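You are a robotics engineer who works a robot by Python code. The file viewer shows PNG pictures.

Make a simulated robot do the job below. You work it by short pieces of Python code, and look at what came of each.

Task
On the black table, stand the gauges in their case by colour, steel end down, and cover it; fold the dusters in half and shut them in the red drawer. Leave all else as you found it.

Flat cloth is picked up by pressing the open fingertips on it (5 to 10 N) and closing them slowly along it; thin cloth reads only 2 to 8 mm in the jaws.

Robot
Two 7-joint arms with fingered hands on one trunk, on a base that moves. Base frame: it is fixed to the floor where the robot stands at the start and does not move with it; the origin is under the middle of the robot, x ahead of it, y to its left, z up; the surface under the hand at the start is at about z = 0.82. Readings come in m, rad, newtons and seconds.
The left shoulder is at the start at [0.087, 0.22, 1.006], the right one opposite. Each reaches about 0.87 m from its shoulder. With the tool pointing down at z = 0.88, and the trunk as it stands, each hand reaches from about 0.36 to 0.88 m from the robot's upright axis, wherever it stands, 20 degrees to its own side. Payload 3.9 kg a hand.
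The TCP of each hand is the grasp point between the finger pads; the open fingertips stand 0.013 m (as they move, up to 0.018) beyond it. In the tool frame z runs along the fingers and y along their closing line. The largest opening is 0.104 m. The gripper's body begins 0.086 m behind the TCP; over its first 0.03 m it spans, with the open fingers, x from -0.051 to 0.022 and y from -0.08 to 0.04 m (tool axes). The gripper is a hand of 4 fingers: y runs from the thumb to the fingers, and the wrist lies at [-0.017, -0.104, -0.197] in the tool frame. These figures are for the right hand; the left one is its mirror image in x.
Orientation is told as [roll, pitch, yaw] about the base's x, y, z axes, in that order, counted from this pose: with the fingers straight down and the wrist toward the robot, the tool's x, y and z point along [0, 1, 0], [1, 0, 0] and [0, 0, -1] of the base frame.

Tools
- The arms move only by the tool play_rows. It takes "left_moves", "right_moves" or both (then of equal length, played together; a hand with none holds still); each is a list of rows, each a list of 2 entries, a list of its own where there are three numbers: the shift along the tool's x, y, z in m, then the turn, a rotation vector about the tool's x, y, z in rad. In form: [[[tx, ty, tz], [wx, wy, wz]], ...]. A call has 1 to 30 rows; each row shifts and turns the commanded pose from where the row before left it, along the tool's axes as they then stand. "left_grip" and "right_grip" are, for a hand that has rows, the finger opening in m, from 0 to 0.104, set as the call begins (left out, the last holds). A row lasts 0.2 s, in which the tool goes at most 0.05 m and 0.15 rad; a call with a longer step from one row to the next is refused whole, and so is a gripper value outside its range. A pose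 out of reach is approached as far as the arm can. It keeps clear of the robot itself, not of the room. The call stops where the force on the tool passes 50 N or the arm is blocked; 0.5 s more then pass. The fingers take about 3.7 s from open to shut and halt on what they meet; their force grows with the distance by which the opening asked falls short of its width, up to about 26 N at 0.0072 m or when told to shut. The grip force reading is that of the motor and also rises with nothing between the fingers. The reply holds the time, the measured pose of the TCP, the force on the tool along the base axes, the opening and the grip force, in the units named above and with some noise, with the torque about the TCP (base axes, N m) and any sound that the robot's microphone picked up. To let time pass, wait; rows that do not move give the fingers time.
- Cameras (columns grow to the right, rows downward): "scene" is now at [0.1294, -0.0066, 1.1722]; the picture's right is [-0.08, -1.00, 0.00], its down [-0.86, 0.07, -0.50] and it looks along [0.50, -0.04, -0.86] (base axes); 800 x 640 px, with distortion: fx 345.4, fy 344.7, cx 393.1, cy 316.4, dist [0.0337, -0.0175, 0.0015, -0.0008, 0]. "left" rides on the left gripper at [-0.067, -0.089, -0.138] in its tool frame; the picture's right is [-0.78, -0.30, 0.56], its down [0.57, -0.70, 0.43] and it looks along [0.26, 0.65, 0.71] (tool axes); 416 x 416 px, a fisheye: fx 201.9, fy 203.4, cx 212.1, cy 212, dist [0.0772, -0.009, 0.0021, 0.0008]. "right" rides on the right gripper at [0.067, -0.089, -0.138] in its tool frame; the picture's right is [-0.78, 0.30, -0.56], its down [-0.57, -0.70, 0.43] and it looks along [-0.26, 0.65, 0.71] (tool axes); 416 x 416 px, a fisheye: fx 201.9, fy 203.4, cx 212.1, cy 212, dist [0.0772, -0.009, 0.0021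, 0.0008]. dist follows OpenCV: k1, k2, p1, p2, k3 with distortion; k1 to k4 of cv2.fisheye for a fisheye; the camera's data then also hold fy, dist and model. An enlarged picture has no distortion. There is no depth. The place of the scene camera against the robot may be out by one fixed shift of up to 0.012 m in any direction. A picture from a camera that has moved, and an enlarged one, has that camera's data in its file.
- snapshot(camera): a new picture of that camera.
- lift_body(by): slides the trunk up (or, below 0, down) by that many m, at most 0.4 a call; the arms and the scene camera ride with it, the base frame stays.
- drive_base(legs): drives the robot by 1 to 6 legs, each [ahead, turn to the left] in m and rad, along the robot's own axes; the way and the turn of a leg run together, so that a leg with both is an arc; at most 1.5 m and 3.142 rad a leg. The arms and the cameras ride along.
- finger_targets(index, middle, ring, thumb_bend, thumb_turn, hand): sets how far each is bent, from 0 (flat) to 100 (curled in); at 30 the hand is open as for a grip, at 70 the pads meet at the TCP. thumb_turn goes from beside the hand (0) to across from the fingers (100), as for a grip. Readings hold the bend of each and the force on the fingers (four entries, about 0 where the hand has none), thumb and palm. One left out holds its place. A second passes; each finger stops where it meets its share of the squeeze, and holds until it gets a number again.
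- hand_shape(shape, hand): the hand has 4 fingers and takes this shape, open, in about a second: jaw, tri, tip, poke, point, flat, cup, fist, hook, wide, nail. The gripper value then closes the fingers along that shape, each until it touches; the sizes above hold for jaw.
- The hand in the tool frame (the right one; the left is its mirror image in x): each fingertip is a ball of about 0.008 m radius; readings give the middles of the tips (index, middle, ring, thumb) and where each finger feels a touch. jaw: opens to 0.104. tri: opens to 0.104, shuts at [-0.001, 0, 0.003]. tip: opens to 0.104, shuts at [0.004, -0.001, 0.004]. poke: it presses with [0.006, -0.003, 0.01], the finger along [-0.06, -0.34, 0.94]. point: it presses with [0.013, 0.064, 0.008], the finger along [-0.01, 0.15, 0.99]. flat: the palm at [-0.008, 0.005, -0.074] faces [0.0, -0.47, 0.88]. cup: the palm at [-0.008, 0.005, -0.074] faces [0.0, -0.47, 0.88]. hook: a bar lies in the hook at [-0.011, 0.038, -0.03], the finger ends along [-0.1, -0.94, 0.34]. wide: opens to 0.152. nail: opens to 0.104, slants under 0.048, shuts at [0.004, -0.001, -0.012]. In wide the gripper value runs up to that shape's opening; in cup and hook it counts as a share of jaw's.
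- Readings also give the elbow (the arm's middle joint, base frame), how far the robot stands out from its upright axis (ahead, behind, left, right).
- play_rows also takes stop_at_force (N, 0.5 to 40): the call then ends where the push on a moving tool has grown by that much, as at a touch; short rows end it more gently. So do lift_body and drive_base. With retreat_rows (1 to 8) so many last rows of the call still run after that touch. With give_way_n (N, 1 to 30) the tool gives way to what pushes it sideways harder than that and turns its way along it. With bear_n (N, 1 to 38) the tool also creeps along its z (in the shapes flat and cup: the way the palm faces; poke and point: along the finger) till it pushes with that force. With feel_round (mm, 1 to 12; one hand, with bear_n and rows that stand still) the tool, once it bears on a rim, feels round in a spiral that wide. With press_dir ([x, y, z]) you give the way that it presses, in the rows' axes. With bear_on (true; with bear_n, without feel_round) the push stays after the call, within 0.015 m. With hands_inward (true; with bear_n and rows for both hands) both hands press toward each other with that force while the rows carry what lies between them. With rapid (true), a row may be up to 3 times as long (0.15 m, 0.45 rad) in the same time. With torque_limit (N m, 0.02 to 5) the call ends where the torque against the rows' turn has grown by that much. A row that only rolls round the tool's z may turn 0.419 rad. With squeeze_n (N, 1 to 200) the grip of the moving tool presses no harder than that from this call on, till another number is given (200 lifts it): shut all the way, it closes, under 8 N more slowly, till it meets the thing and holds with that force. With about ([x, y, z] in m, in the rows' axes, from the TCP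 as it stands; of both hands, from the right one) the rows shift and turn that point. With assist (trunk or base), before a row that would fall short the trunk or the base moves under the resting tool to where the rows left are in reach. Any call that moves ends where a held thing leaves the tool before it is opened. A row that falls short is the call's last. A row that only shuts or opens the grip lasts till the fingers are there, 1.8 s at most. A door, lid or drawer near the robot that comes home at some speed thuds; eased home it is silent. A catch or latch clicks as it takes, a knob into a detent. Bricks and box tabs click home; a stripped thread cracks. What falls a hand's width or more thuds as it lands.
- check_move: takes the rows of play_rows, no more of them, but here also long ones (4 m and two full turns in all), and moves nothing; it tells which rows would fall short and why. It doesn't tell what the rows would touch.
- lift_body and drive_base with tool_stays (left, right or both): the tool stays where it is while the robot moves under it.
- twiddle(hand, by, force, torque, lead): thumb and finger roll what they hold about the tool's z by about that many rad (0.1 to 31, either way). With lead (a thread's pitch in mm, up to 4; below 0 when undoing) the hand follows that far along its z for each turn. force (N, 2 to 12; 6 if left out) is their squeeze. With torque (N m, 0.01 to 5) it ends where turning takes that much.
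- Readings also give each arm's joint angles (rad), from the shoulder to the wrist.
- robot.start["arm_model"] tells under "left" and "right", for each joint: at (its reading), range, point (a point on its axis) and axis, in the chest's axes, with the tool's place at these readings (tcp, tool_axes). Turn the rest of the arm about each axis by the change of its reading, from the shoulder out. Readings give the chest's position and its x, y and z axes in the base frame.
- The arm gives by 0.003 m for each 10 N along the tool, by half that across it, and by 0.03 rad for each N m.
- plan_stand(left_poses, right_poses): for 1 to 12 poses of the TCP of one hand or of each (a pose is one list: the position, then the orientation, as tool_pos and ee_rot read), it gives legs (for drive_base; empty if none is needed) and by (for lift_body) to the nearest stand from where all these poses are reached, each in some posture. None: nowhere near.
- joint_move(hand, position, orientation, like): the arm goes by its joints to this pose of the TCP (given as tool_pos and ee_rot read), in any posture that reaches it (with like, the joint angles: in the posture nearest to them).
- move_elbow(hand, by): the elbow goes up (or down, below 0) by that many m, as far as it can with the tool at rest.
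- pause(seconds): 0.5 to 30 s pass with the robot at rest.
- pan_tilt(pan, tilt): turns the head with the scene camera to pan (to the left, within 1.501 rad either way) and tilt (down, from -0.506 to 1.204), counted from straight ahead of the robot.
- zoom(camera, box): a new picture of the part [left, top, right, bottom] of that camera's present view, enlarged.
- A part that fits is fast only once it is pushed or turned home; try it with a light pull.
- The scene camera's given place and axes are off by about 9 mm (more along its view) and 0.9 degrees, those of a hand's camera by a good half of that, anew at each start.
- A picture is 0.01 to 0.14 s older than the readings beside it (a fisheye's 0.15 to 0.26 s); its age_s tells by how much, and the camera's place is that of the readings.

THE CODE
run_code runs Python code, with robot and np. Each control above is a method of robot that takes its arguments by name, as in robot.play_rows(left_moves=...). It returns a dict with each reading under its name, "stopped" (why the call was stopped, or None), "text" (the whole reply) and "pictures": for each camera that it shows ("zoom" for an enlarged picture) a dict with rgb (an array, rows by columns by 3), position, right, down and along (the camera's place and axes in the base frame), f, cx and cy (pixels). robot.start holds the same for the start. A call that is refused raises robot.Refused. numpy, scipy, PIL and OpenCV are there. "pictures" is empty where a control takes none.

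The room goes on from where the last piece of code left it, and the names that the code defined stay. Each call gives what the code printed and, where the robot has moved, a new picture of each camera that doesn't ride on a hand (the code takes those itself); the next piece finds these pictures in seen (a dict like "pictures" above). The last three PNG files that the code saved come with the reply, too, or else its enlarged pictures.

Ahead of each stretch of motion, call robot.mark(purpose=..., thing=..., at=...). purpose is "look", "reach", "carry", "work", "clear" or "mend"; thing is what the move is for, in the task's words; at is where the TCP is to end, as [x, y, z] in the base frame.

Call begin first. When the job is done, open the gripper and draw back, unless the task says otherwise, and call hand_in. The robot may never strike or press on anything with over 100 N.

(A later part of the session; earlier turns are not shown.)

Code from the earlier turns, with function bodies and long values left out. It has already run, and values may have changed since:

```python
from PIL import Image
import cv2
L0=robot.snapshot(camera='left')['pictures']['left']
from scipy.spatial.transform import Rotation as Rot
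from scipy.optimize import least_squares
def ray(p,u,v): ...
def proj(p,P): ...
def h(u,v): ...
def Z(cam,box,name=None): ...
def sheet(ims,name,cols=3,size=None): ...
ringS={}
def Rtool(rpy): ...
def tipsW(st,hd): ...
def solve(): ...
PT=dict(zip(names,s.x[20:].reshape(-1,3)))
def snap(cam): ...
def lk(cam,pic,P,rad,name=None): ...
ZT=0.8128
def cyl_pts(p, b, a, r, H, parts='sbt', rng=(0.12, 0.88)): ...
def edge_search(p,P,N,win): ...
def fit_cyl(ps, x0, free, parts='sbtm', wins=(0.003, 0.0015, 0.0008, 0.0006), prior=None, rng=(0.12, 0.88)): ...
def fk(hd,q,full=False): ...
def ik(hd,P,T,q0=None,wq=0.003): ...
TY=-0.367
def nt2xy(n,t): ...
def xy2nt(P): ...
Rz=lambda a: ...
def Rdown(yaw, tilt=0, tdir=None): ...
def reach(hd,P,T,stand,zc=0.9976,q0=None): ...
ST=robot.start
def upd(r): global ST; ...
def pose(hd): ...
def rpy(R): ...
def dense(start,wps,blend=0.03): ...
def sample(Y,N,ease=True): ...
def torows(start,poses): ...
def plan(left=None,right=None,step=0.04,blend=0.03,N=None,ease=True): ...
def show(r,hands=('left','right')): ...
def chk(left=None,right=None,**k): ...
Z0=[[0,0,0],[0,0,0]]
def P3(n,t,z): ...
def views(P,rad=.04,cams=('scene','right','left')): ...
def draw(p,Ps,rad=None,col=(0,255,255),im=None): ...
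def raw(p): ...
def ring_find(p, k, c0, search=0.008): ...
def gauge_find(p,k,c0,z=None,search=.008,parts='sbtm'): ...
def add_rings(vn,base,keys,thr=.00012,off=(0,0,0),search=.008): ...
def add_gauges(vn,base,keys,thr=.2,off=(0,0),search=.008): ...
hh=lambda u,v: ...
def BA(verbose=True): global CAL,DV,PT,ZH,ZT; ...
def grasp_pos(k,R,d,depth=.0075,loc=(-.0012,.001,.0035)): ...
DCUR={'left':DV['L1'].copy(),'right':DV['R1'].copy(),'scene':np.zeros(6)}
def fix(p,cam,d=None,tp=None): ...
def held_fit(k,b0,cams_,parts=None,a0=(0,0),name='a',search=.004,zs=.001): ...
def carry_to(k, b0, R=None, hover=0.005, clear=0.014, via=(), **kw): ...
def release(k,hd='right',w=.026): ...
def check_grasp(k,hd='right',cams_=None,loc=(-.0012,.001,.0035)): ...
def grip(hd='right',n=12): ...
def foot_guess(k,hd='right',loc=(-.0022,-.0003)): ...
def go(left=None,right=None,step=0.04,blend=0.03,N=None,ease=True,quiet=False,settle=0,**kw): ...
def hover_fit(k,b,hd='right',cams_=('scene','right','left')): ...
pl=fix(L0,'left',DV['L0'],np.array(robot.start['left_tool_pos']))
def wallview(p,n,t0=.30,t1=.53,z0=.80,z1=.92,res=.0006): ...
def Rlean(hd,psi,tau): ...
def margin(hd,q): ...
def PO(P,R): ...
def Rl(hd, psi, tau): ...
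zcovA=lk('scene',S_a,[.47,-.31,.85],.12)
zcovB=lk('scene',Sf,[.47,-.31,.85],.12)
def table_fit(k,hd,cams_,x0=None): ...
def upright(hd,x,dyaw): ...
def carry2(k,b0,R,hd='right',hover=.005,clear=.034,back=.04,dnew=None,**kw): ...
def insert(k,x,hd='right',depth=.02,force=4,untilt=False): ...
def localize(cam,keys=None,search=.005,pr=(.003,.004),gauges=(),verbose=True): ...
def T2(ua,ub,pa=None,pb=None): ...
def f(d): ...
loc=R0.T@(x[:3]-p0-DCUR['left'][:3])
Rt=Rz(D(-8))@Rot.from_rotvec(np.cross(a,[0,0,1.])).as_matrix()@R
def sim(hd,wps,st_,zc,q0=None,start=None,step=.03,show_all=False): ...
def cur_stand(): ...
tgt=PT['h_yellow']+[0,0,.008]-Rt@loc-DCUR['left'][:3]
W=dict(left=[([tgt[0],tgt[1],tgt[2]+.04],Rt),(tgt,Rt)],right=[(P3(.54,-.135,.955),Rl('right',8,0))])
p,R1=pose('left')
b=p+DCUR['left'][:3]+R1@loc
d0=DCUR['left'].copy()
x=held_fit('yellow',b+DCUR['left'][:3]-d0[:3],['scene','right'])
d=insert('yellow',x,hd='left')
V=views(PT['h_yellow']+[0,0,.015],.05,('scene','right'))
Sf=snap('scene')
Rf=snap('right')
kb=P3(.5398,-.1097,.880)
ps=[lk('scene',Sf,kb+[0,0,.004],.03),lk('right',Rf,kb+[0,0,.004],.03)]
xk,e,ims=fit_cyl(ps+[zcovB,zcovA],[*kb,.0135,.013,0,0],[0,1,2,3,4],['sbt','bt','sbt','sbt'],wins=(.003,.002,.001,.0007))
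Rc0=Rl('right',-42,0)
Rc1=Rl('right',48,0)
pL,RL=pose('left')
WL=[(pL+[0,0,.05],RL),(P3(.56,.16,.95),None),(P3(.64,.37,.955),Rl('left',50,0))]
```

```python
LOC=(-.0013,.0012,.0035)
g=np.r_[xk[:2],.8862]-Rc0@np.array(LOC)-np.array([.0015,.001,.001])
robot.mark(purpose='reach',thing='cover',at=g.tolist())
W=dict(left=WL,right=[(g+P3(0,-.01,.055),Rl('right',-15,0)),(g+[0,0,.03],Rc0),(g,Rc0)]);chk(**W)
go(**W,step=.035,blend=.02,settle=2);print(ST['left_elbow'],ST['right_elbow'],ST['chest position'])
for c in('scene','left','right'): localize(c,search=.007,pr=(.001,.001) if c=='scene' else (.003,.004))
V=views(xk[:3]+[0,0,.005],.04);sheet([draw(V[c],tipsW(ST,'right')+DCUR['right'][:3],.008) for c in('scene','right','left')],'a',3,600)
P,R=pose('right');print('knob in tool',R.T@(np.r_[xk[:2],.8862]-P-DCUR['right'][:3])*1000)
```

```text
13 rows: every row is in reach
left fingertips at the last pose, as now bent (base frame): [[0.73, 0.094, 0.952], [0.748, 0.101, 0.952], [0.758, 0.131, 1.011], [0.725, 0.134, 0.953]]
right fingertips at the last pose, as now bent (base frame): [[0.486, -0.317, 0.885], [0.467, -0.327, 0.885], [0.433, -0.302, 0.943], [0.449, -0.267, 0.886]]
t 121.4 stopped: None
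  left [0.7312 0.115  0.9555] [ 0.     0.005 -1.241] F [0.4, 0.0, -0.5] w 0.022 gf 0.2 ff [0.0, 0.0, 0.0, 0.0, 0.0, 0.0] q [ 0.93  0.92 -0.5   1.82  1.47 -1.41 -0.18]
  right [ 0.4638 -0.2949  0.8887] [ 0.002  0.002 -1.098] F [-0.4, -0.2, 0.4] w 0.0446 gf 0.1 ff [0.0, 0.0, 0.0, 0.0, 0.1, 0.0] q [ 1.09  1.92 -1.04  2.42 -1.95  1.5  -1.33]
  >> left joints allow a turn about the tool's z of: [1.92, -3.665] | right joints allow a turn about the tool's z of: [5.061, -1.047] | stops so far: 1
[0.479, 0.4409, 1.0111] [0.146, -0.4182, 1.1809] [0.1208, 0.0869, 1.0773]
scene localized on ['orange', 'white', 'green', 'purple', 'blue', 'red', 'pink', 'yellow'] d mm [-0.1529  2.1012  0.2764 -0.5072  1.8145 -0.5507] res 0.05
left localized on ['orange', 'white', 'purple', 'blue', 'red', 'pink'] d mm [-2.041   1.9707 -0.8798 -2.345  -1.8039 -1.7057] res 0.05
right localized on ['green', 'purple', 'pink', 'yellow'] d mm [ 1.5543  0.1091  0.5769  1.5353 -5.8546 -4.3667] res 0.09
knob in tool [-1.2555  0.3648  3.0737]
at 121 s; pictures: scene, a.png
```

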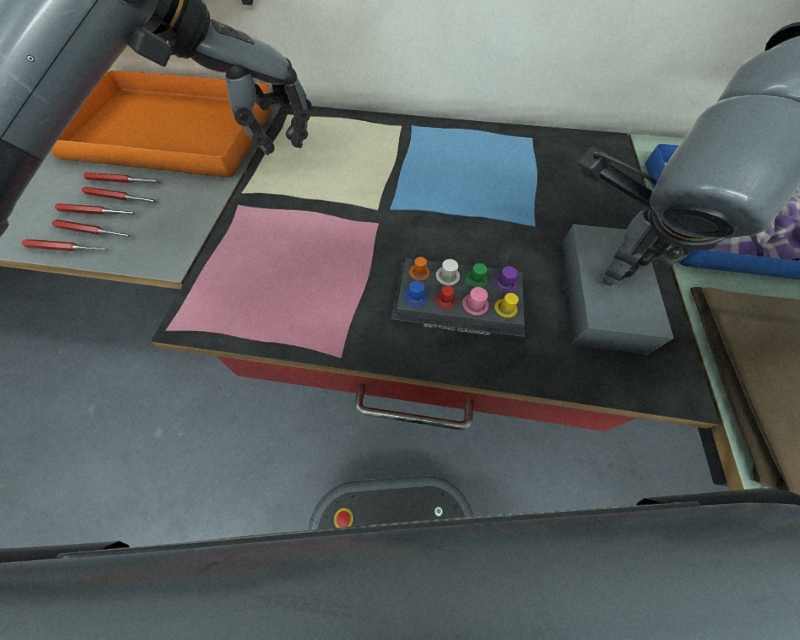

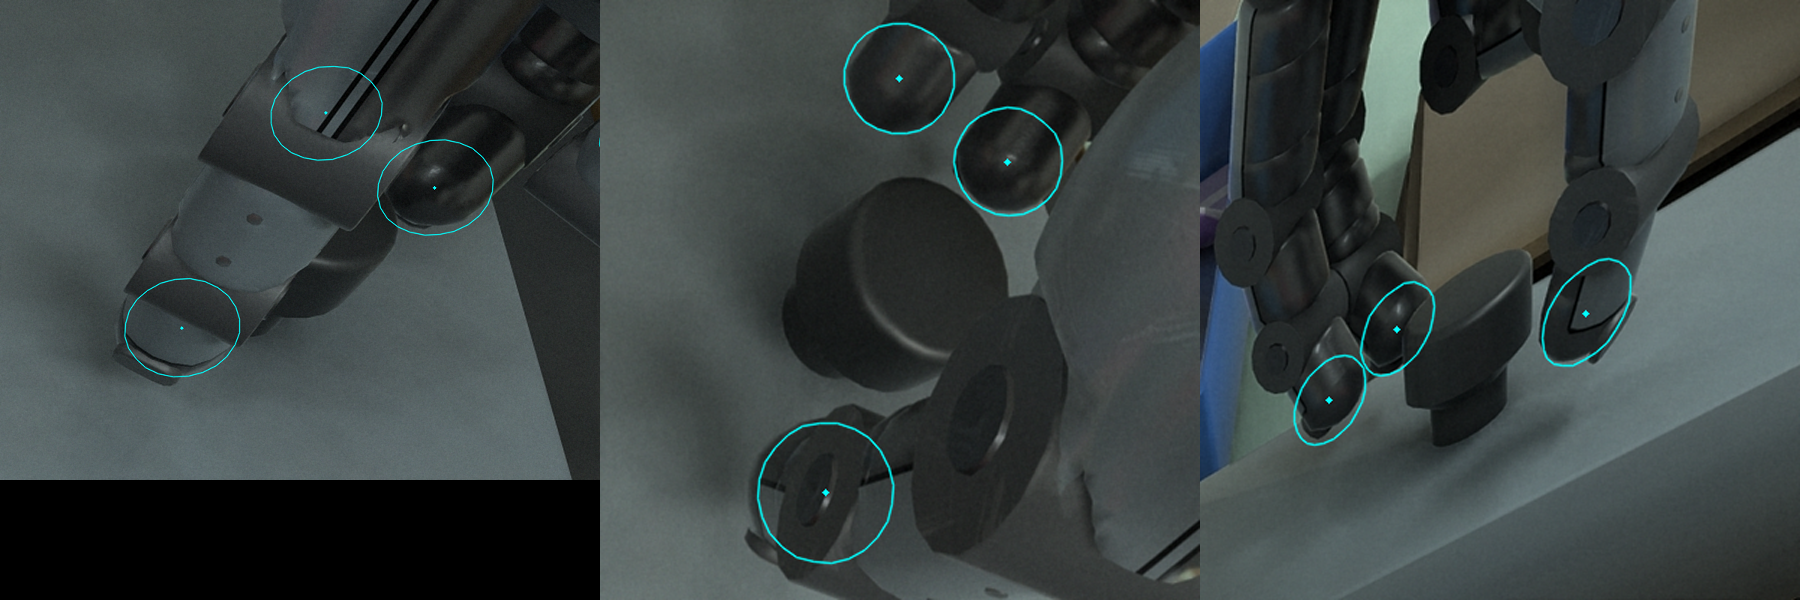

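```python
CASE=np.mean([PT['h_'+k] for k in ringS],0);CYAW=TY-.0065
def box_pts(p,x,dims):
    # x: centre of the lower rim (3) + rotation vector (3) applied to the case's yaw
    a,b,H=dims;R=Rot.from_rotvec(x[3:6]).as_matrix()@Rz(CYAW);o=R.T@(p['position']-x[:3]);P=[];N=[]
    fs=np.linspace(-.9,.9,14);vis={}
    for ax,s_ in((0,1),(0,-1),(1,1),(1,-1)):
        hw=(a,b);vis[ax,s_]=s_*o[ax]>hw[ax]+.01
        for f_ in fs:
            q=np.zeros(3);q[ax]=s_*hw[ax];q[1-ax]=f_*hw[1-ax];n=np.zeros(3);n[ax]=s_
            if vis[ax,s_]: P.append(q.copy());N.append(n-[0,0,1])
            else: P.append(q+[0,0,H]-n*.0002);N.append(n+[0,0,1])
    for s0 in(1,-1):
        for s1 in(1,-1):
            if vis[0,s0]!=vis[1,s1]:
                for f_ in np.linspace(.1,.9,6): P.append([s0*a,s1*b,f_*H]);N.append([s0,s1,0])
    P=np.array(P);N=np.array(N,float);return x[:3]+P@R.T,N@R.T
def fit_box(ps,x0,dims,wins=(.004,.002,.001,.0007),free_dims=False):
    x=np.r_[x0,dims]
    for w in wins:
        M=[]
        for p in ps:
            P,N=box_pts(p,x,x[6:]);E,n,W,sc=edge_search(p,P,N,w);uv=proj(p,P);
            # use true image normals of the edges
            T=np.gradient(uv,axis=0);M.append((E,n,W,sc,len(P)))
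        def f(y):
            r=[]
            for p,(E,n,W,sc,m) in zip(ps,M):
                P=box_pts(p,y,y[6:])[0]
                r+=list(((proj(p,P)-E)*n).sum(1)/sc*W) if len(P)==m else [0]*m
            return np.r_[r,(y[6:]-dims)/(.01 if free_dims else .0001)*.15]
        so=least_squares(f,x,loss='cauchy',f_scale=max(w*150,.12),x_scale=[.001]*3+[.01]*3+[.001]*3);x=so.x
    ims=[draw(p,box_pts(p,x,x[6:])[0]) for p in ps];return x,float(np.median(abs(so.fun))),ims
grip(n=20)
p,R0=pose('right');covloc=R0.T@(np.r_[xk[:2],ZT]-p-DCUR['right'][:3])
Rc1=Rz(np.pi/2-.0065)@R0;DCUR['right'][:3]=[.0025,-.0005,.0008]
tgt=np.r_[CASE[:2],ZH+.006]-Rc1@covloc-DCUR['right'][:3]
robot.mark(purpose='carry',thing='cover',at=(tgt-[0,0,.023]).tolist())
zc=tgt[2]+.034
W=dict(right=[([p[0],p[1],zc],R0),([tgt[0],tgt[1],zc],Rc1),(tgt,Rc1)]);chk(**W)
go(**W,step=.03,blend=.016,settle=3);print(ST['right_elbow'],ST['right_moment'])
p,R=pose('right');b=p+DCUR['right'][:3]+R@covloc
ps=[lk(c,snap(c),b+[0,0,.02],.115) for c in('scene','left','right')]
DIM=np.array([.0494,.0886,.0485])
xb,e,ims=fit_box(ps,np.r_[b,0,0,0],DIM,free_dims=True);print((xb[:3]-CASE)*1000,xb[3:6],xb[6:],e);sheet(ims,'a',2,800)
```

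```text
t 123.3 stopped: None
  right [ 0.4636 -0.2946  0.8887] [ 0.     0.002 -1.098] F [-0.1, 0.1, 0.4] w 0.0209 gf 14.6 ff [4.1, 5.7, 0.0, 0.1, 10.4, 0.1] q [ 1.09  1.92 -1.04  2.42 -1.95  1.5  -1.33]
  >> right joints allow a turn about the tool's z of: [5.061, -1.047] | stops so far: 1
[[0.0079, 0.0164, 0.0034], [-0.011, 0.0152, 0.0029], [-0.0298, -0.0063, -0.0594], [0.0001, -0.0183, 0.0022]]
17 rows: every row is in reach
right fingertips at the last pose, as now bent (base frame): [[0.508, -0.074, 0.921], [0.517, -0.091, 0.921], [0.506, -0.117, 0.983], [0.482, -0.096, 0.922]]
t 128.5 stopped: None
  right [ 0.4979 -0.0881  0.9241] [-0.002  0.003  0.461] F [-0.2, -0.3, -1.7] w 0.018 gf 20.4 ff [7.3, 10.1, 0.0, 0.0, 17.3, 0.1] q [ 1.23  1.68 -1.05  2.39 -1.61  0.91 -2.64]
  >> right joints allow a turn about the tool's z of: [5.934, -0.175] | stops so far: 1
[0.2112, -0.423, 1.1602] [0.03, -0.02, 0.01]
[-1.3917  1.158   5.6218] [ 0.0216  0.0314 -0.0241] [0.0495 0.0895 0.0497] 0.19661312648035417
at 129 s; pictures: scene, a.png
```

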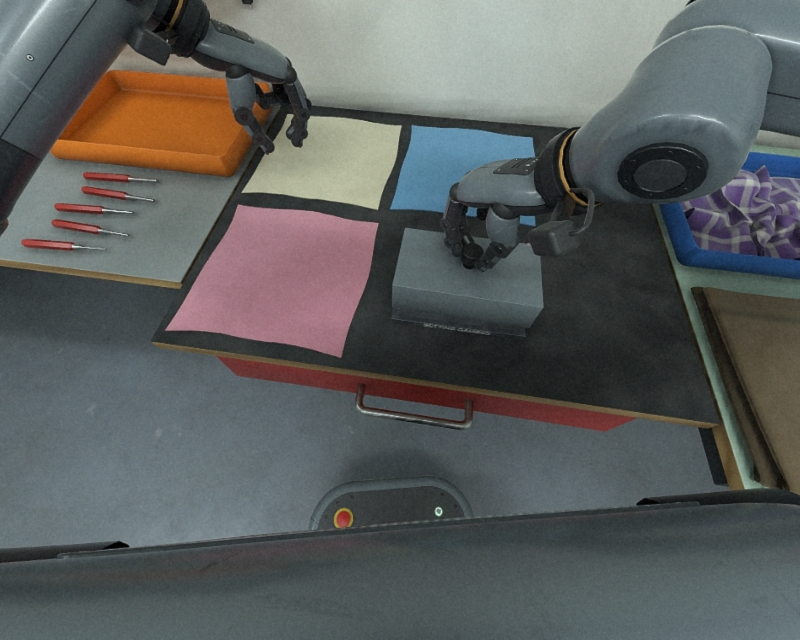

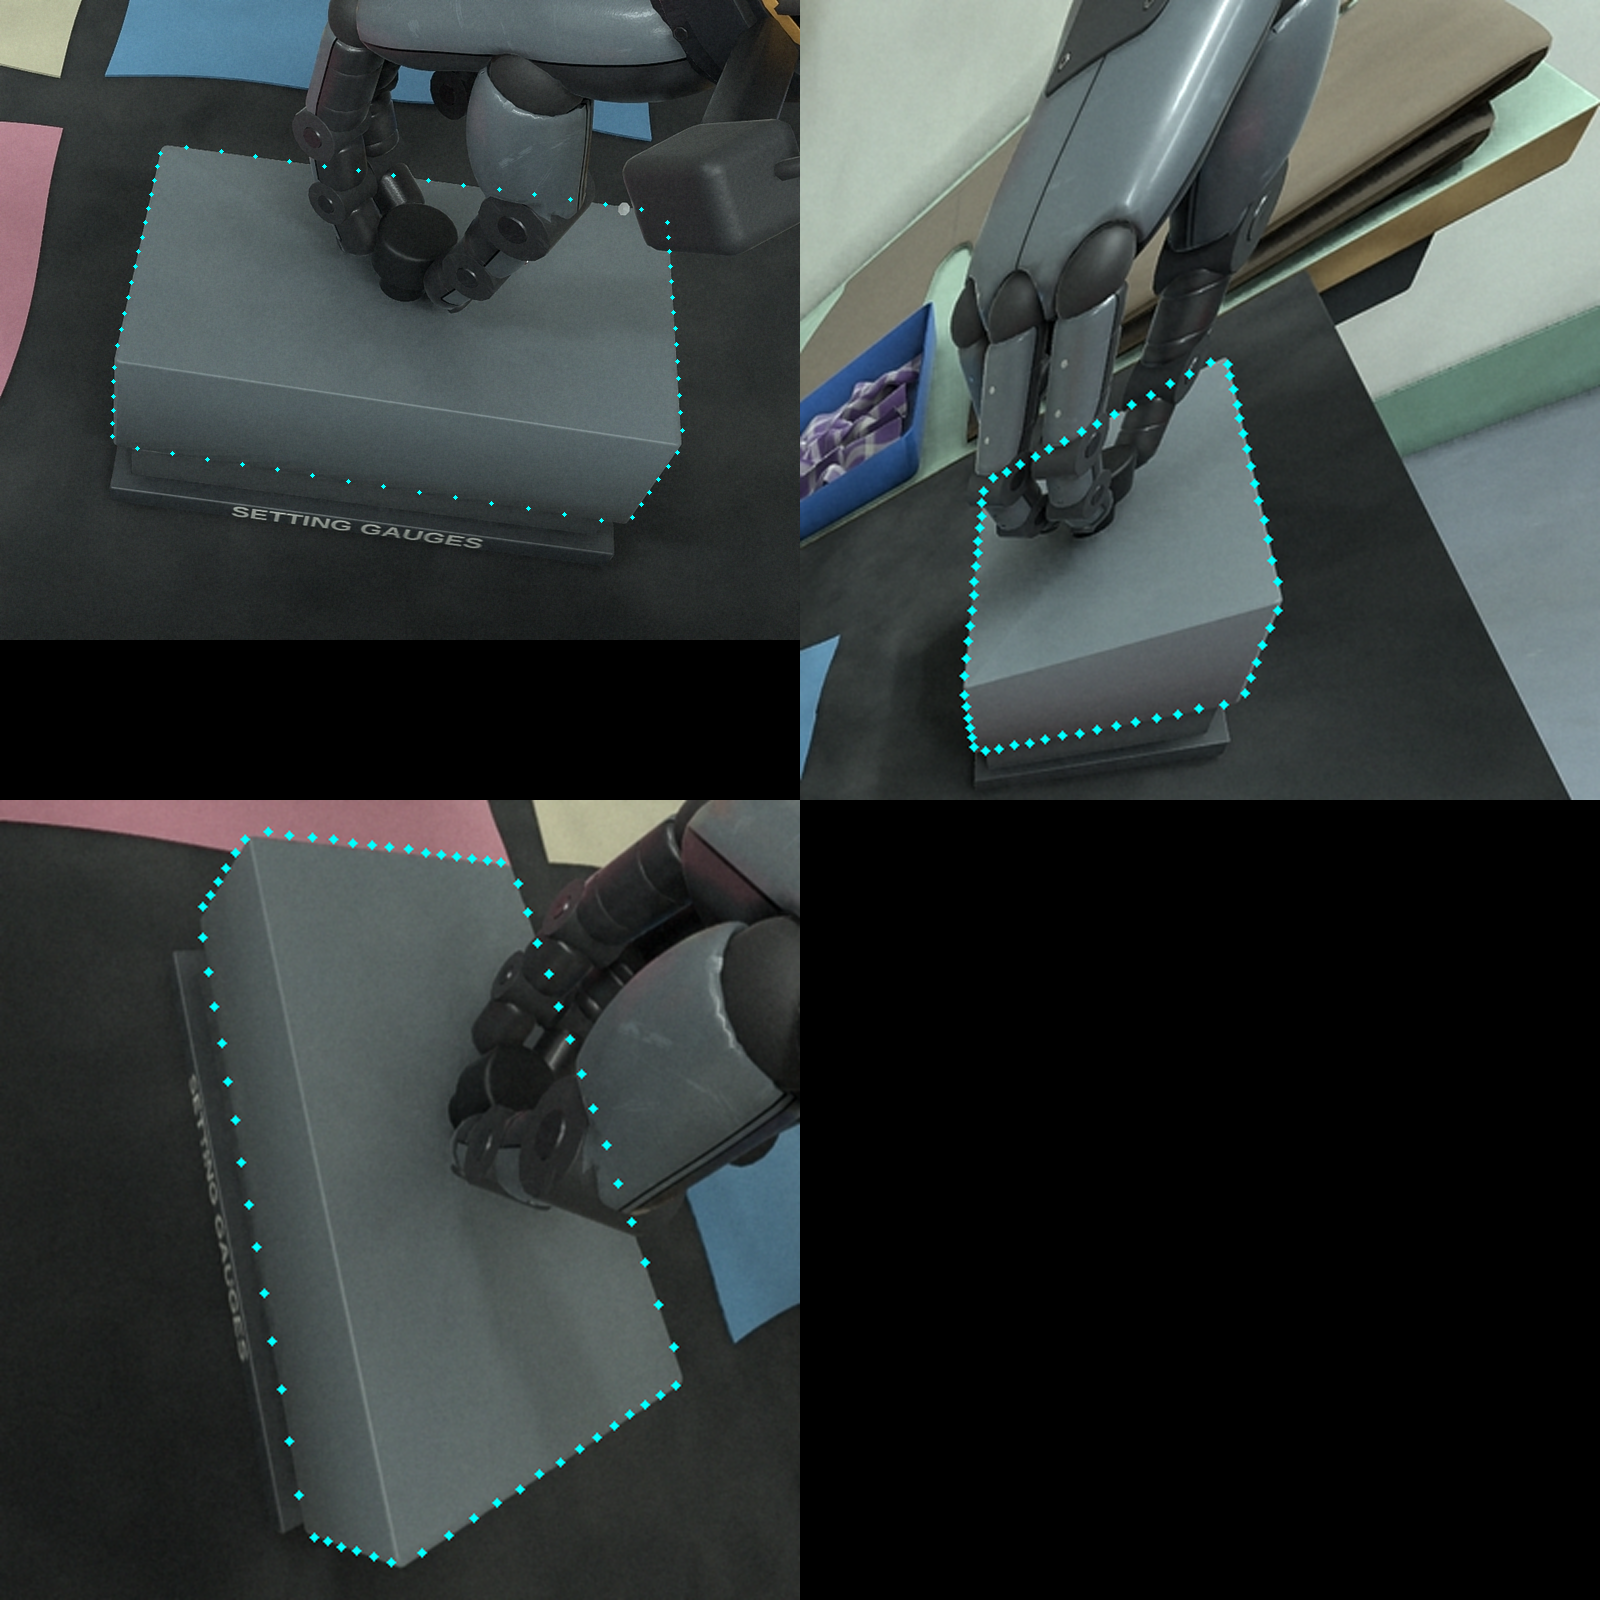

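```python
xb2,e,ims=fit_box(ps[:2],xb[:6],np.array([.0494,.0888,.0492]),wins=(.002,.001,.0007,.0005),free_dims=True);print((xb2[:3]-CASE)*1000,xb2[3:6],xb2[6:],e)
Rcs=Rz(CYAW);ims=[]
for c,P in (('scene',(-.05,.09)),('scene',(-.05,-.09)),('left',(-.05,.09)),('left',(.05,.09))):
    p=lk(c,snap(c),CASE+Rcs@[P[0],P[1],0],.04);im=draw(p,box_pts(p,xb2,xb2[6:])[0])
    im=draw(p,[CASE+Rcs@[s0*.0507,s1*.091,ZT+.0125-ZH] for s0 in(1,-1) for s1 in(1,-1)],col=(255,0,0),im=im)
    im=draw(p,[CASE+Rcs@[s0*.0444,s1*.0843,dz] for s0 in(1,-1) for s1 in(1,-1) for dz in(0,-.017)],col=(255,255,0),im=im)
    ims.append(np.clip((im/255.)**.7*300,0,255).astype(np.uint8))
sheet(ims,'a',2,700)
```

```text
[-1.3906  1.4351  6.035 ] [ 0.0239  0.0338 -0.0239] [0.0494 0.0893 0.0496] 0.1349131618715071
at 129 s; pictures: a.png
```

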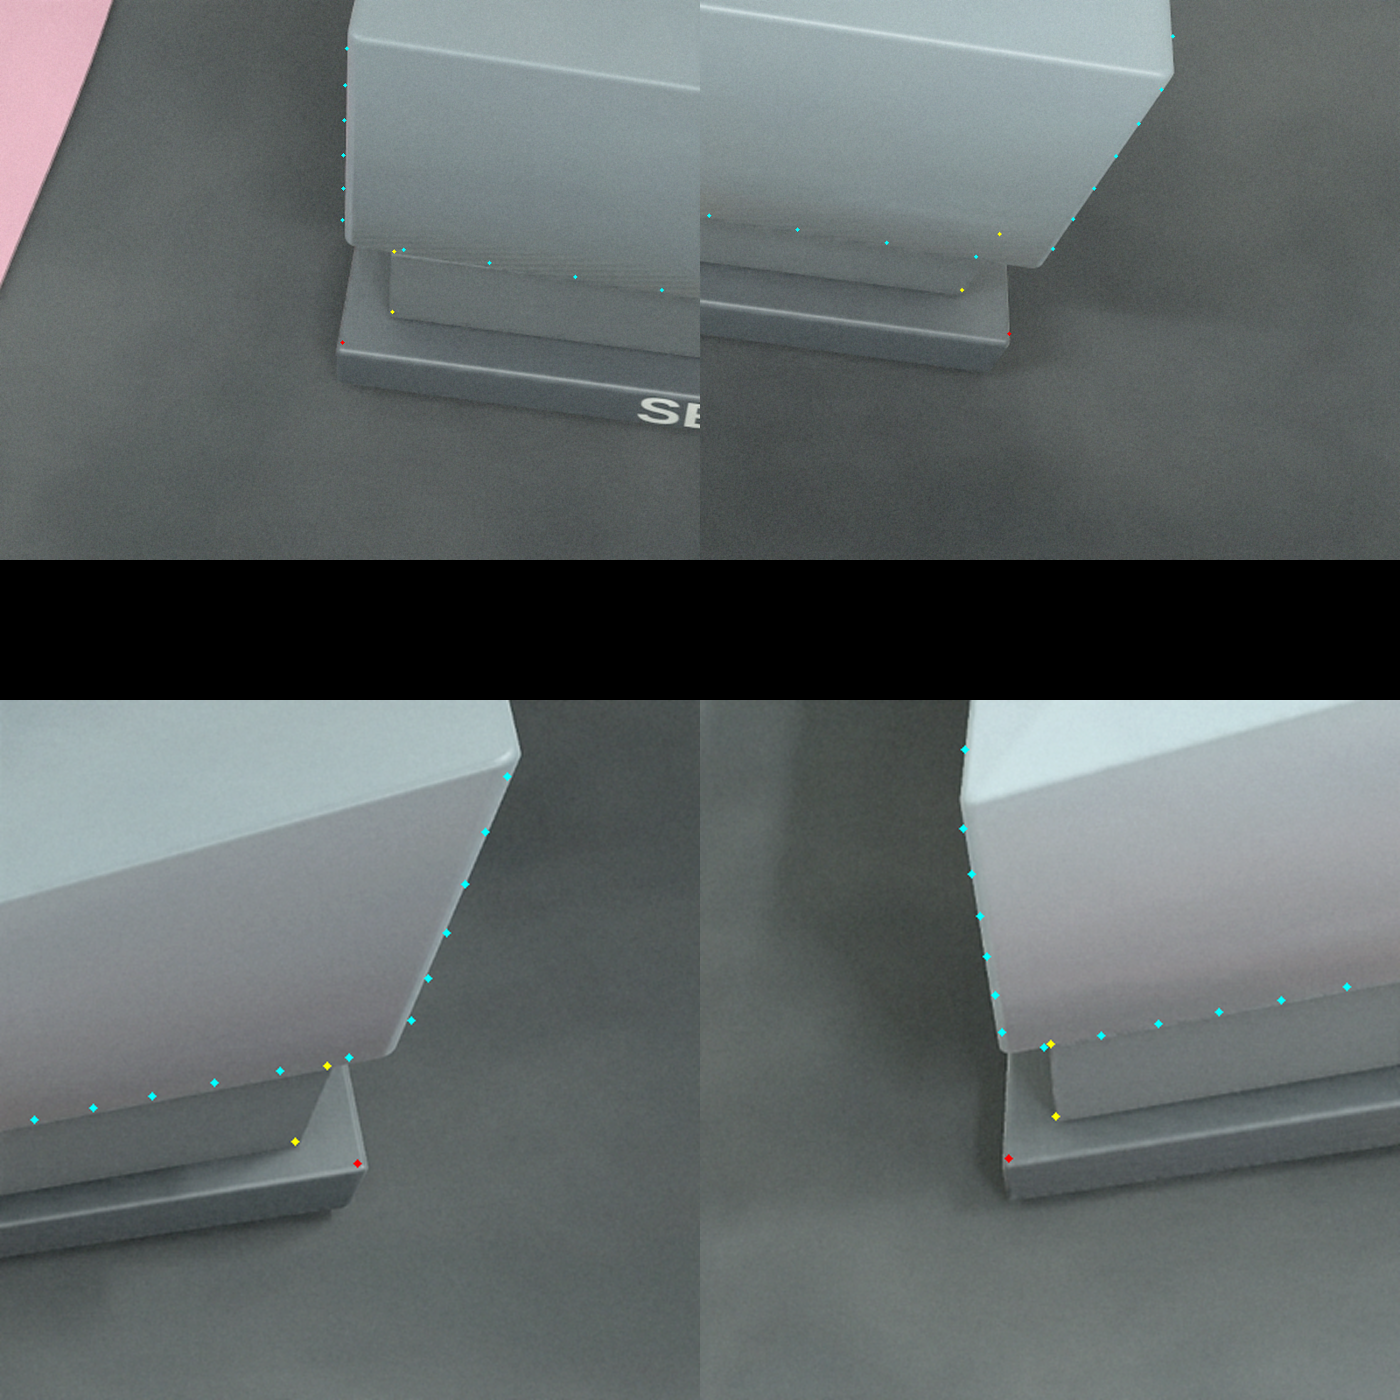

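```python
p,R=pose('right');Q=Rot.from_rotvec(-xb2[3:6]).as_matrix();c0=xb2[:3]-DCUR['right'][:3]
R2=Q@R;p1=c0+Q@(p-c0)+(CASE+[0,0,.004]-xb2[:3])
poses=[(p1,R2),(p1-[0,0,.002],R2)]+[(p1-[0,0,.002+.0042*i],R2) for i in range(1,7)]
r=upd(robot.play_rows(right_moves=torows((p,R),poses),stop_at_force=8));show(r,['right']);print('rim below case top mm',(p1[2]-pose('right')[0][2]-.004)*1000,r['right_moment'])
ps=[lk(c,snap(c),CASE+[0,0,.005],.115) for c in('scene','left')]
xb3,e,ims=fit_box(ps,np.r_[CASE-[0,0,.019],0,0,0],xb2[6:],wins=(.003,.002,.001,.0007));print((xb3[:3]-CASE)*1000,xb3[3:6],e);sheet(ps,'a',2,800)
```

```text
t 130.9 stopped: stopped in row 8 (right hand): the force on the tool changed by as much as was asked; the commanded pose now lies on the row's line, as far along as the tool got
  right [ 0.4972 -0.0873  0.9014] [-0.04  -0.015  0.492] F [0.2, -0.6, 0.1] w 0.018 gf 20.3 ff [7.5, 11.5, 0.0, 0.0, 18.1, 0.0] q [ 1.19  1.66 -1.07  2.42 -1.73  0.87 -2.62]
  >> right joints allow a turn about the tool's z of: [5.934, -0.175] | stops so far: 1 | stopped in row 8 (right hand): the force on the tool changed by as much as was asked; the commanded pose now lies on the row's line, as far along as the tool got
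rim below case top mm 16.656820456715685 [0.08, 0.02, 0.03]
[ -0.0844   1.1214 -20.7124] [ 0.0107  0.0162 -0.0008] 0.1301445977218281
at 131 s; pictures: scene, a.png
```

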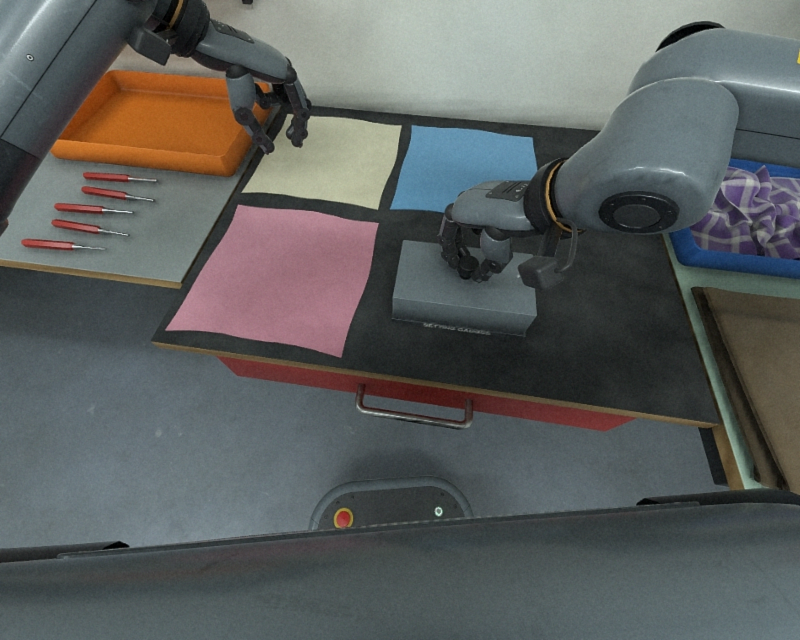

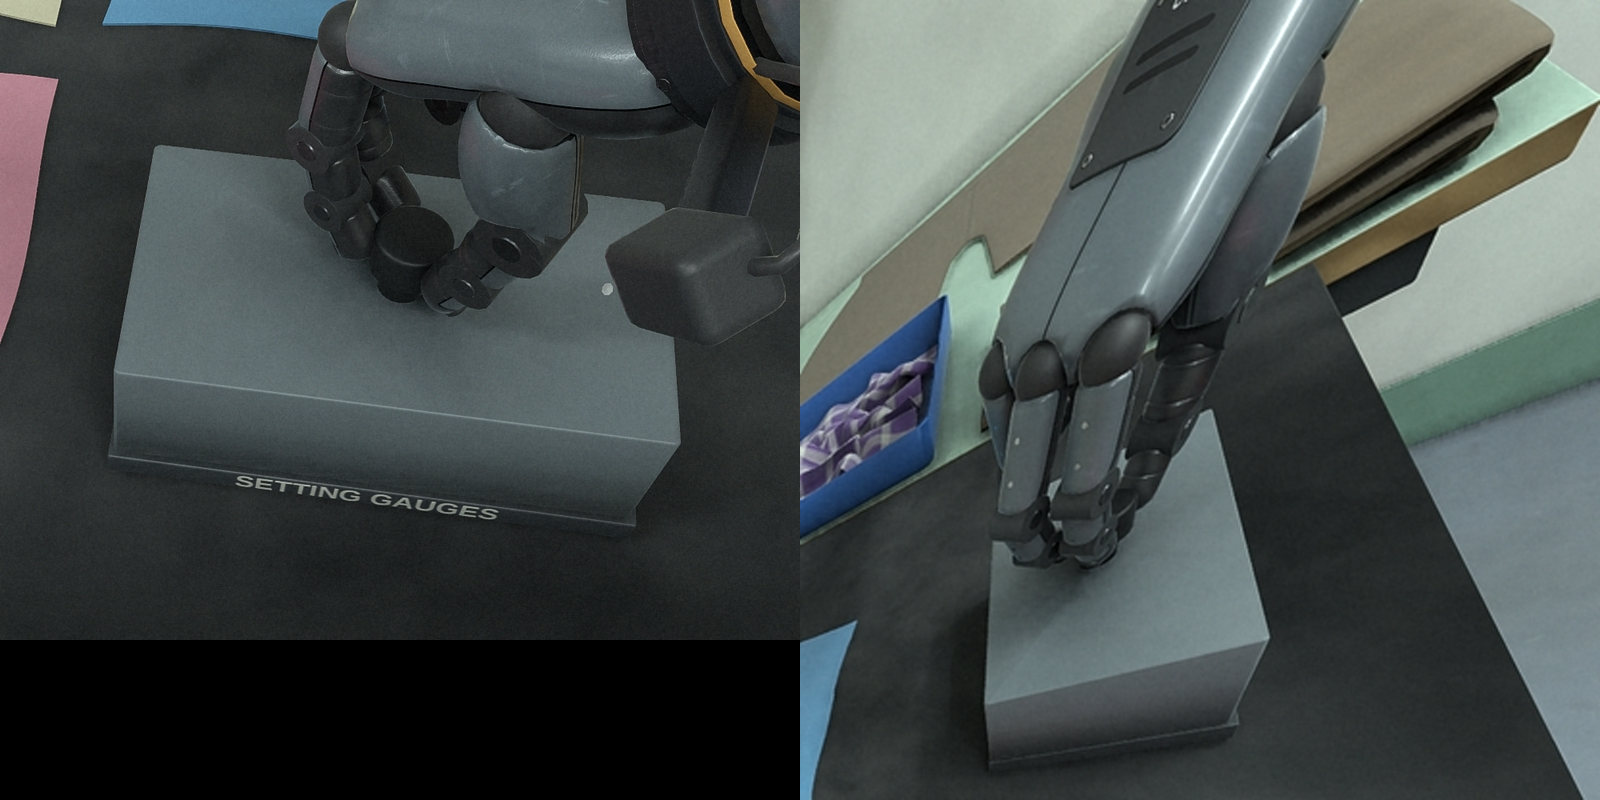

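```python
robot.mark(purpose='clear',thing='cover',at=(pose('right')[0]+[0,0,.04]).tolist())
r=upd(robot.play_rows(right_moves=[Z0],right_grip=.045));show(r,['right'])
Sf=snap('scene');zz=fix(Z('scene',[150,90,560,370]),'scene')
def topview(p,n0,n1,t0,t1,z=ZT+.0015,res=.0005,grid=.05):
    Nn,Tt=np.meshgrid(np.arange(n1,n0,-res),np.arange(t1,t0,-res),indexing='ij')
    P=np.c_[Nn.ravel()*np.cos(TY)-Tt.ravel()*np.sin(TY),Nn.ravel()*np.sin(TY)+Tt.ravel()*np.cos(TY),np.full(Nn.size,z)]
    uv=proj(p,P).astype(np.float32);im=cv2.remap(p['rgb'],uv[:,0].reshape(Nn.shape),uv[:,1].reshape(Nn.shape),cv2.INTER_LINEAR)
    if grid:
        for n in np.arange(np.ceil(n0/grid)*grid,n1,grid):
            y=int((n1-n)/res);cv2.line(im,(0,y),(12,y),(255,255,0),1);cv2.putText(im,'%.2f'%n,(14,y+4),0,.4,(255,255,0),1)
            for t in np.arange(np.ceil(t0/grid)*grid,t1,grid): cv2.drawMarker(im,(int((t1-t)/res),y),(255,255,0),cv2.MARKER_CROSS,5,1)
        for t in np.arange(np.ceil(t0/grid)*grid,t1,grid):
            x_=int((t1-t)/res);cv2.putText(im,'%.2f'%t,(x_-14,12),0,.4,(255,255,0),1)
    return im
Image.fromarray(topview(zz,.35,.99,-.12,.55)).save('a.png')
```

```text
t 132.5 stopped: None
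  right [ 0.4964 -0.088   0.9005] [-0.04  -0.015  0.492] F [-0.1, 0.1, 0.0] w 0.0446 gf 0.1 ff [0.0, 0.1, 0.0, 0.1, 0.1, 0.1] q [ 1.19  1.66 -1.07  2.42 -1.73  0.87 -2.62]
  >> right joints allow a turn about the tool's z of: [5.934, -0.175] | stops so far: 1
at 133 s; pictures: scene, a.png
```

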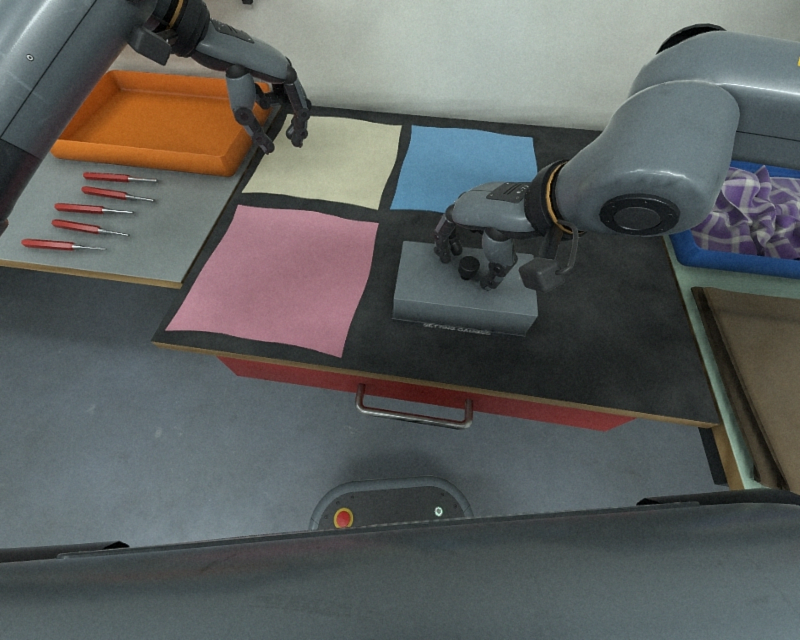

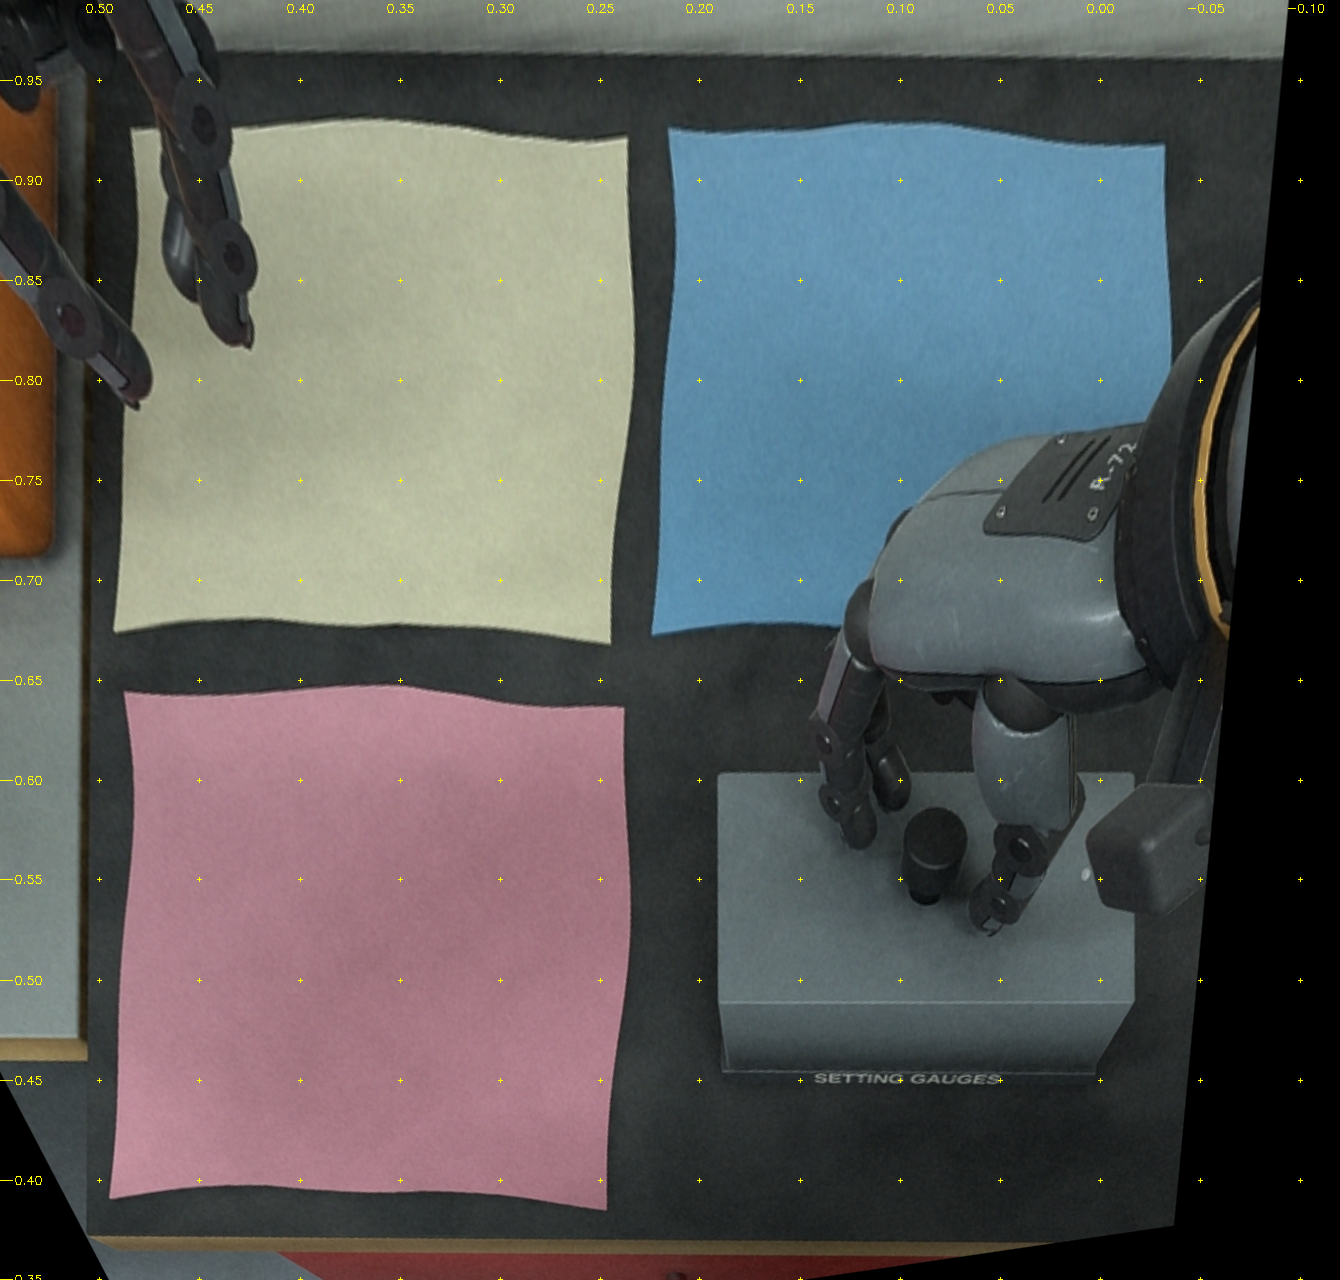

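```python
nn=np.array([np.cos(TY),np.sin(TY),0]);tt=np.array([-np.sin(TY),np.cos(TY),0])
def onplane(p,uv,N,c):
    o,d=ray(p,*uv);P=o+d*(c-o@N)/(d@N);return np.r_[xy2nt(P),P[2]]
A=onplane(pl,h(156,50),nn,.977);print('shelf back right',A)
print('front right',onplane(pl,h(25,140),tt,A[1]),onplane(pl,h(25,140),np.array([0,0,1.]),A[2]))
print('leg top',onplane(pl,h(160,62),tt,.5245),'strut end',onplane(pl,h(74,116),tt,.5245))
Image.fromarray(cv2.resize(L0['rgb'][10:150,0:140],(840,840),interpolation=cv2.INTER_CUBIC)).save('a.png')
PSI=12
def foldpath(hd,nm,tc,nend,tend=None):
    s=1 if hd=='left' else -1;R=Rl(hd,PSI,0);tend=tc if tend is None else tend
    return [(P3(nm,tc+s*.1,.87),R),(P3(nm,tc+s*.1,.833),R),(P3(nm,tc+s*.1,.97),R),(P3(nend+.15,tend+s*.1,.965),R),(P3(nend,tend+s*.1,.84),R),(P3(nend-.02,tend+s*.1,.88),R)]
for hd in('left','right'):
    o=sim(hd,[(pose(hd)[0]+[0,0,.03],None)]+foldpath(hd,.8,.093,.635),*cur_stand());print('blue',hd,o)
    o2=sim(hd,foldpath(hd,.8,.364,.665),*cur_stand(),q0=o['qend'],start=foldpath(hd,.8,.093,.635)[-1]);print('cream',hd,o2)
    o3=sim(hd,foldpath(hd,.517,.366,.44),*cur_stand(),q0=o['qend'],start=foldpath(hd,.8,.093,.635)[-1]);print('pink',hd,o3)
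```

```text
shelf back right [0.977  0.5131 1.1226]
front right [0.724  0.5131 1.116 ] [0.7385 0.5272 1.1226]
leg top [0.9819 0.5245 1.1106] strut end [0.798  0.5245 1.1113]
blue left {'err': np.float64(0.0), 'elbow_min': array([0.32, 0.32, 0.95]), 'q4': (np.float64(1.09), np.float64(2.04)), 'qend': array([ 0.93,  0.57, -0.93,  2.04,  0.63, -1.52,  0.95])}
cream left {'err': np.float64(0.0), 'elbow_min': array([0.32, 0.33, 0.96]), 'q4': (np.float64(1.0), np.float64(2.0)), 'qend': array([ 0.67,  1.06, -0.54,  1.93,  1.05, -1.21,  0.4 ])}
pink left {'err': np.float64(0.0312), 'elbow_min': array([0.12, 0.24, 0.79]), 'q4': (np.float64(2.11), np.float64(2.48)), 'qend': array([ 0.08,  0.35,  0.22,  2.48,  0.76, -1.98, -0.04])}
blue right {'err': np.float64(0.0), 'elbow_min': array([ 0.27, -0.45,  1.09]), 'q4': (np.float64(1.38), np.float64(2.4)), 'qend': array([ 1.15,  1.72, -1.14,  2.17, -1.9 ,  0.96, -2.22])}
cream right {'err': np.float64(0.0), 'elbow_min': array([ 0.38, -0.26,  1.07]), 'q4': (np.float64(0.84), np.float64(2.1)), 'qend': array([ 1.45,  0.75, -1.23,  1.63, -2.15,  1.35, -1.91])}
pink right {'err': np.float64(0.0), 'elbow_min': array([ 0.37, -0.28,  1.08]), 'q4': (np.float64(1.8), np.float64(2.22)), 'qend': array([ 1.47,  0.56, -1.19,  2.15, -2.18,  1.8 , -1.37])}
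at 133 s; pictures: a.png
```

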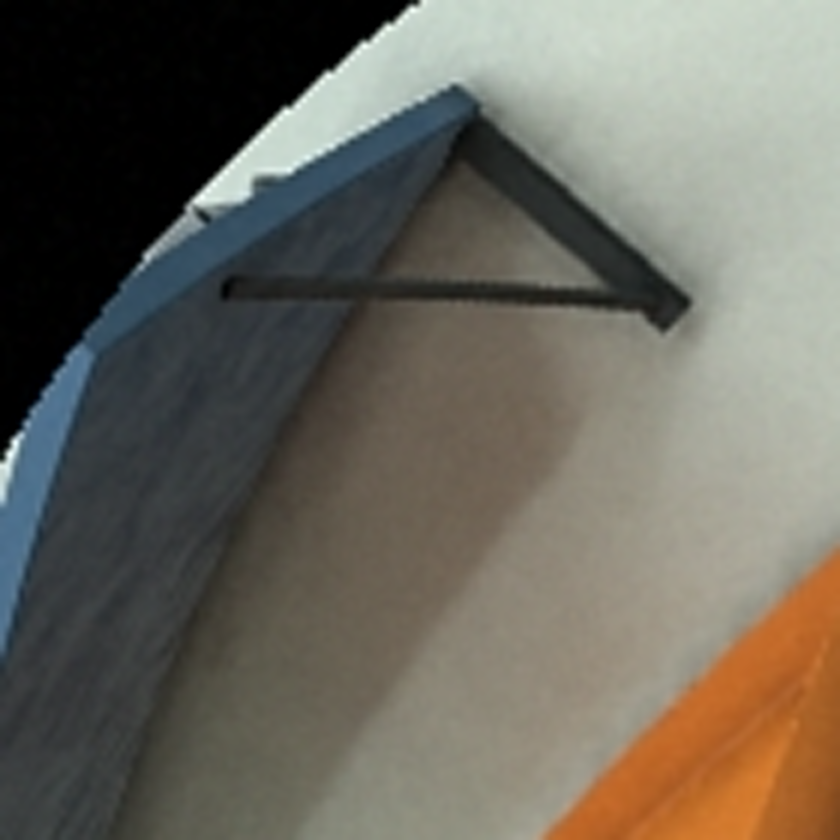

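```python
DL=np.array([-.002,.002,-.001]);DR_=np.array([.001,.001,.001])
RLh=Rl('left',PSI,0);RRh=Rl('right',PSI,0)
gl=P3(.7995,.193,.839)-DL;gr=P3(.7975,-.007,.839)-DR_
robot.mark(purpose='reach',thing='blue duster',at=gr.tolist())
pR,RR=pose('right')
W=dict(left=[(gl+P3(-.01,.02,.05),RLh),(gl,RLh)],right=[(pR+[0,0,.04],RR),(gr+P3(-.03,0,.06),RRh),(gr,RRh)]);chk(**W)
go(**W,step=.035,blend=.025,left_grip=.05,right_grip=.05)
r=upd(robot.play_rows(left_moves=[Z0]*5,right_moves=[Z0]*5,bear_n=6));show(r);print(r['left_fingertips'],r['right_fingertips'],r['left_elbow'])
Sf=snap('scene');a=lk('scene',Sf,P3(.8,.093,.83),.17);b_=lk('left',snap('left'),pose('left')[0],.07);c=lk('right',snap('right'),pose('right')[0],.07);cv_=lk('scene',Sf,CASE,.11);sheet([a,cv_,b_,c],'a',2,700)
```

```text
12 rows: every row is in reach
left fingertips at the last pose, as now bent (base frame): [[0.829, -0.126, 0.836], [0.839, -0.11, 0.836], [0.828, -0.08, 0.894], [0.801, -0.098, 0.837]]
right fingertips at the last pose, as now bent (base frame): [[0.772, -0.289, 0.835], [0.768, -0.31, 0.834], [0.729, -0.323, 0.892], [0.71, -0.289, 0.835]]
t 135.9 stopped: None
  left [ 0.8173 -0.1087  0.8402] [ 0.003  0.003 -0.581] F [0.3, 0.1, -0.1] w 0.0486 gf 0.0 ff [0.1, 0.0, 0.1, 0.1, 0.0, 0.0] q [ 1.23  0.23 -0.96  1.06  0.77 -1.11  0.6 ]
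  right [ 0.7402 -0.2938  0.8377] [ 0.005 -0.004 -0.161] F [-0.1, 0.1, 0.1] w 0.049 gf 0.1 ff [0.1, 0.0, 0.1, 0.0, 0.1, 0.0] q [ 1.15  1.26 -1.18  1.41 -1.83  0.87 -2.62]
  >> left joints allow a turn about the tool's z of: [0.698, -0.873] | right joints allow a turn about the tool's z of: [2.094, -0.175] | stops so far: 1
t 137.4 stopped: None
  left [ 0.8177 -0.109   0.8323] [ 0.003 -0.002 -0.581] F [1.6, -0.2, 5.9] w 0.0493 gf 0.0 ff [0.0, 0.0, 0.0, 0.0, 0.0, 0.1] q [ 1.22  0.22 -0.97  1.05  0.76 -1.09  0.6 ]
  right [ 0.7402 -0.2936  0.8287] [ 0.005 -0.005 -0.161] F [0.0, -0.5, 4.7] w 0.0493 gf 0.1 ff [0.0, 0.1, 0.1, 0.0, 0.0, 0.1] q [ 1.14  1.24 -1.18  1.4  -1.85  0.85 -2.62]
  >> left joints allow a turn about the tool's z of: [0.698, -1.047] | right joints allow a turn about the tool's z of: [2.094, -0.175] | stops so far: 1
[[-0.0094, 0.0324, 0.004], [0.0113, 0.0335, 0.004], [0.0299, -0.0068, -0.0543], [0.0, -0.034, 0.0034]] [[0.0101, 0.0329, 0.0045], [-0.011, 0.0329, 0.0039], [-0.0303, -0.007, -0.0541], [-0.0002, -0.0344, 0.0037]] [0.5121, 0.227, 0.9961]
at 137 s; pictures: scene, a.png
```

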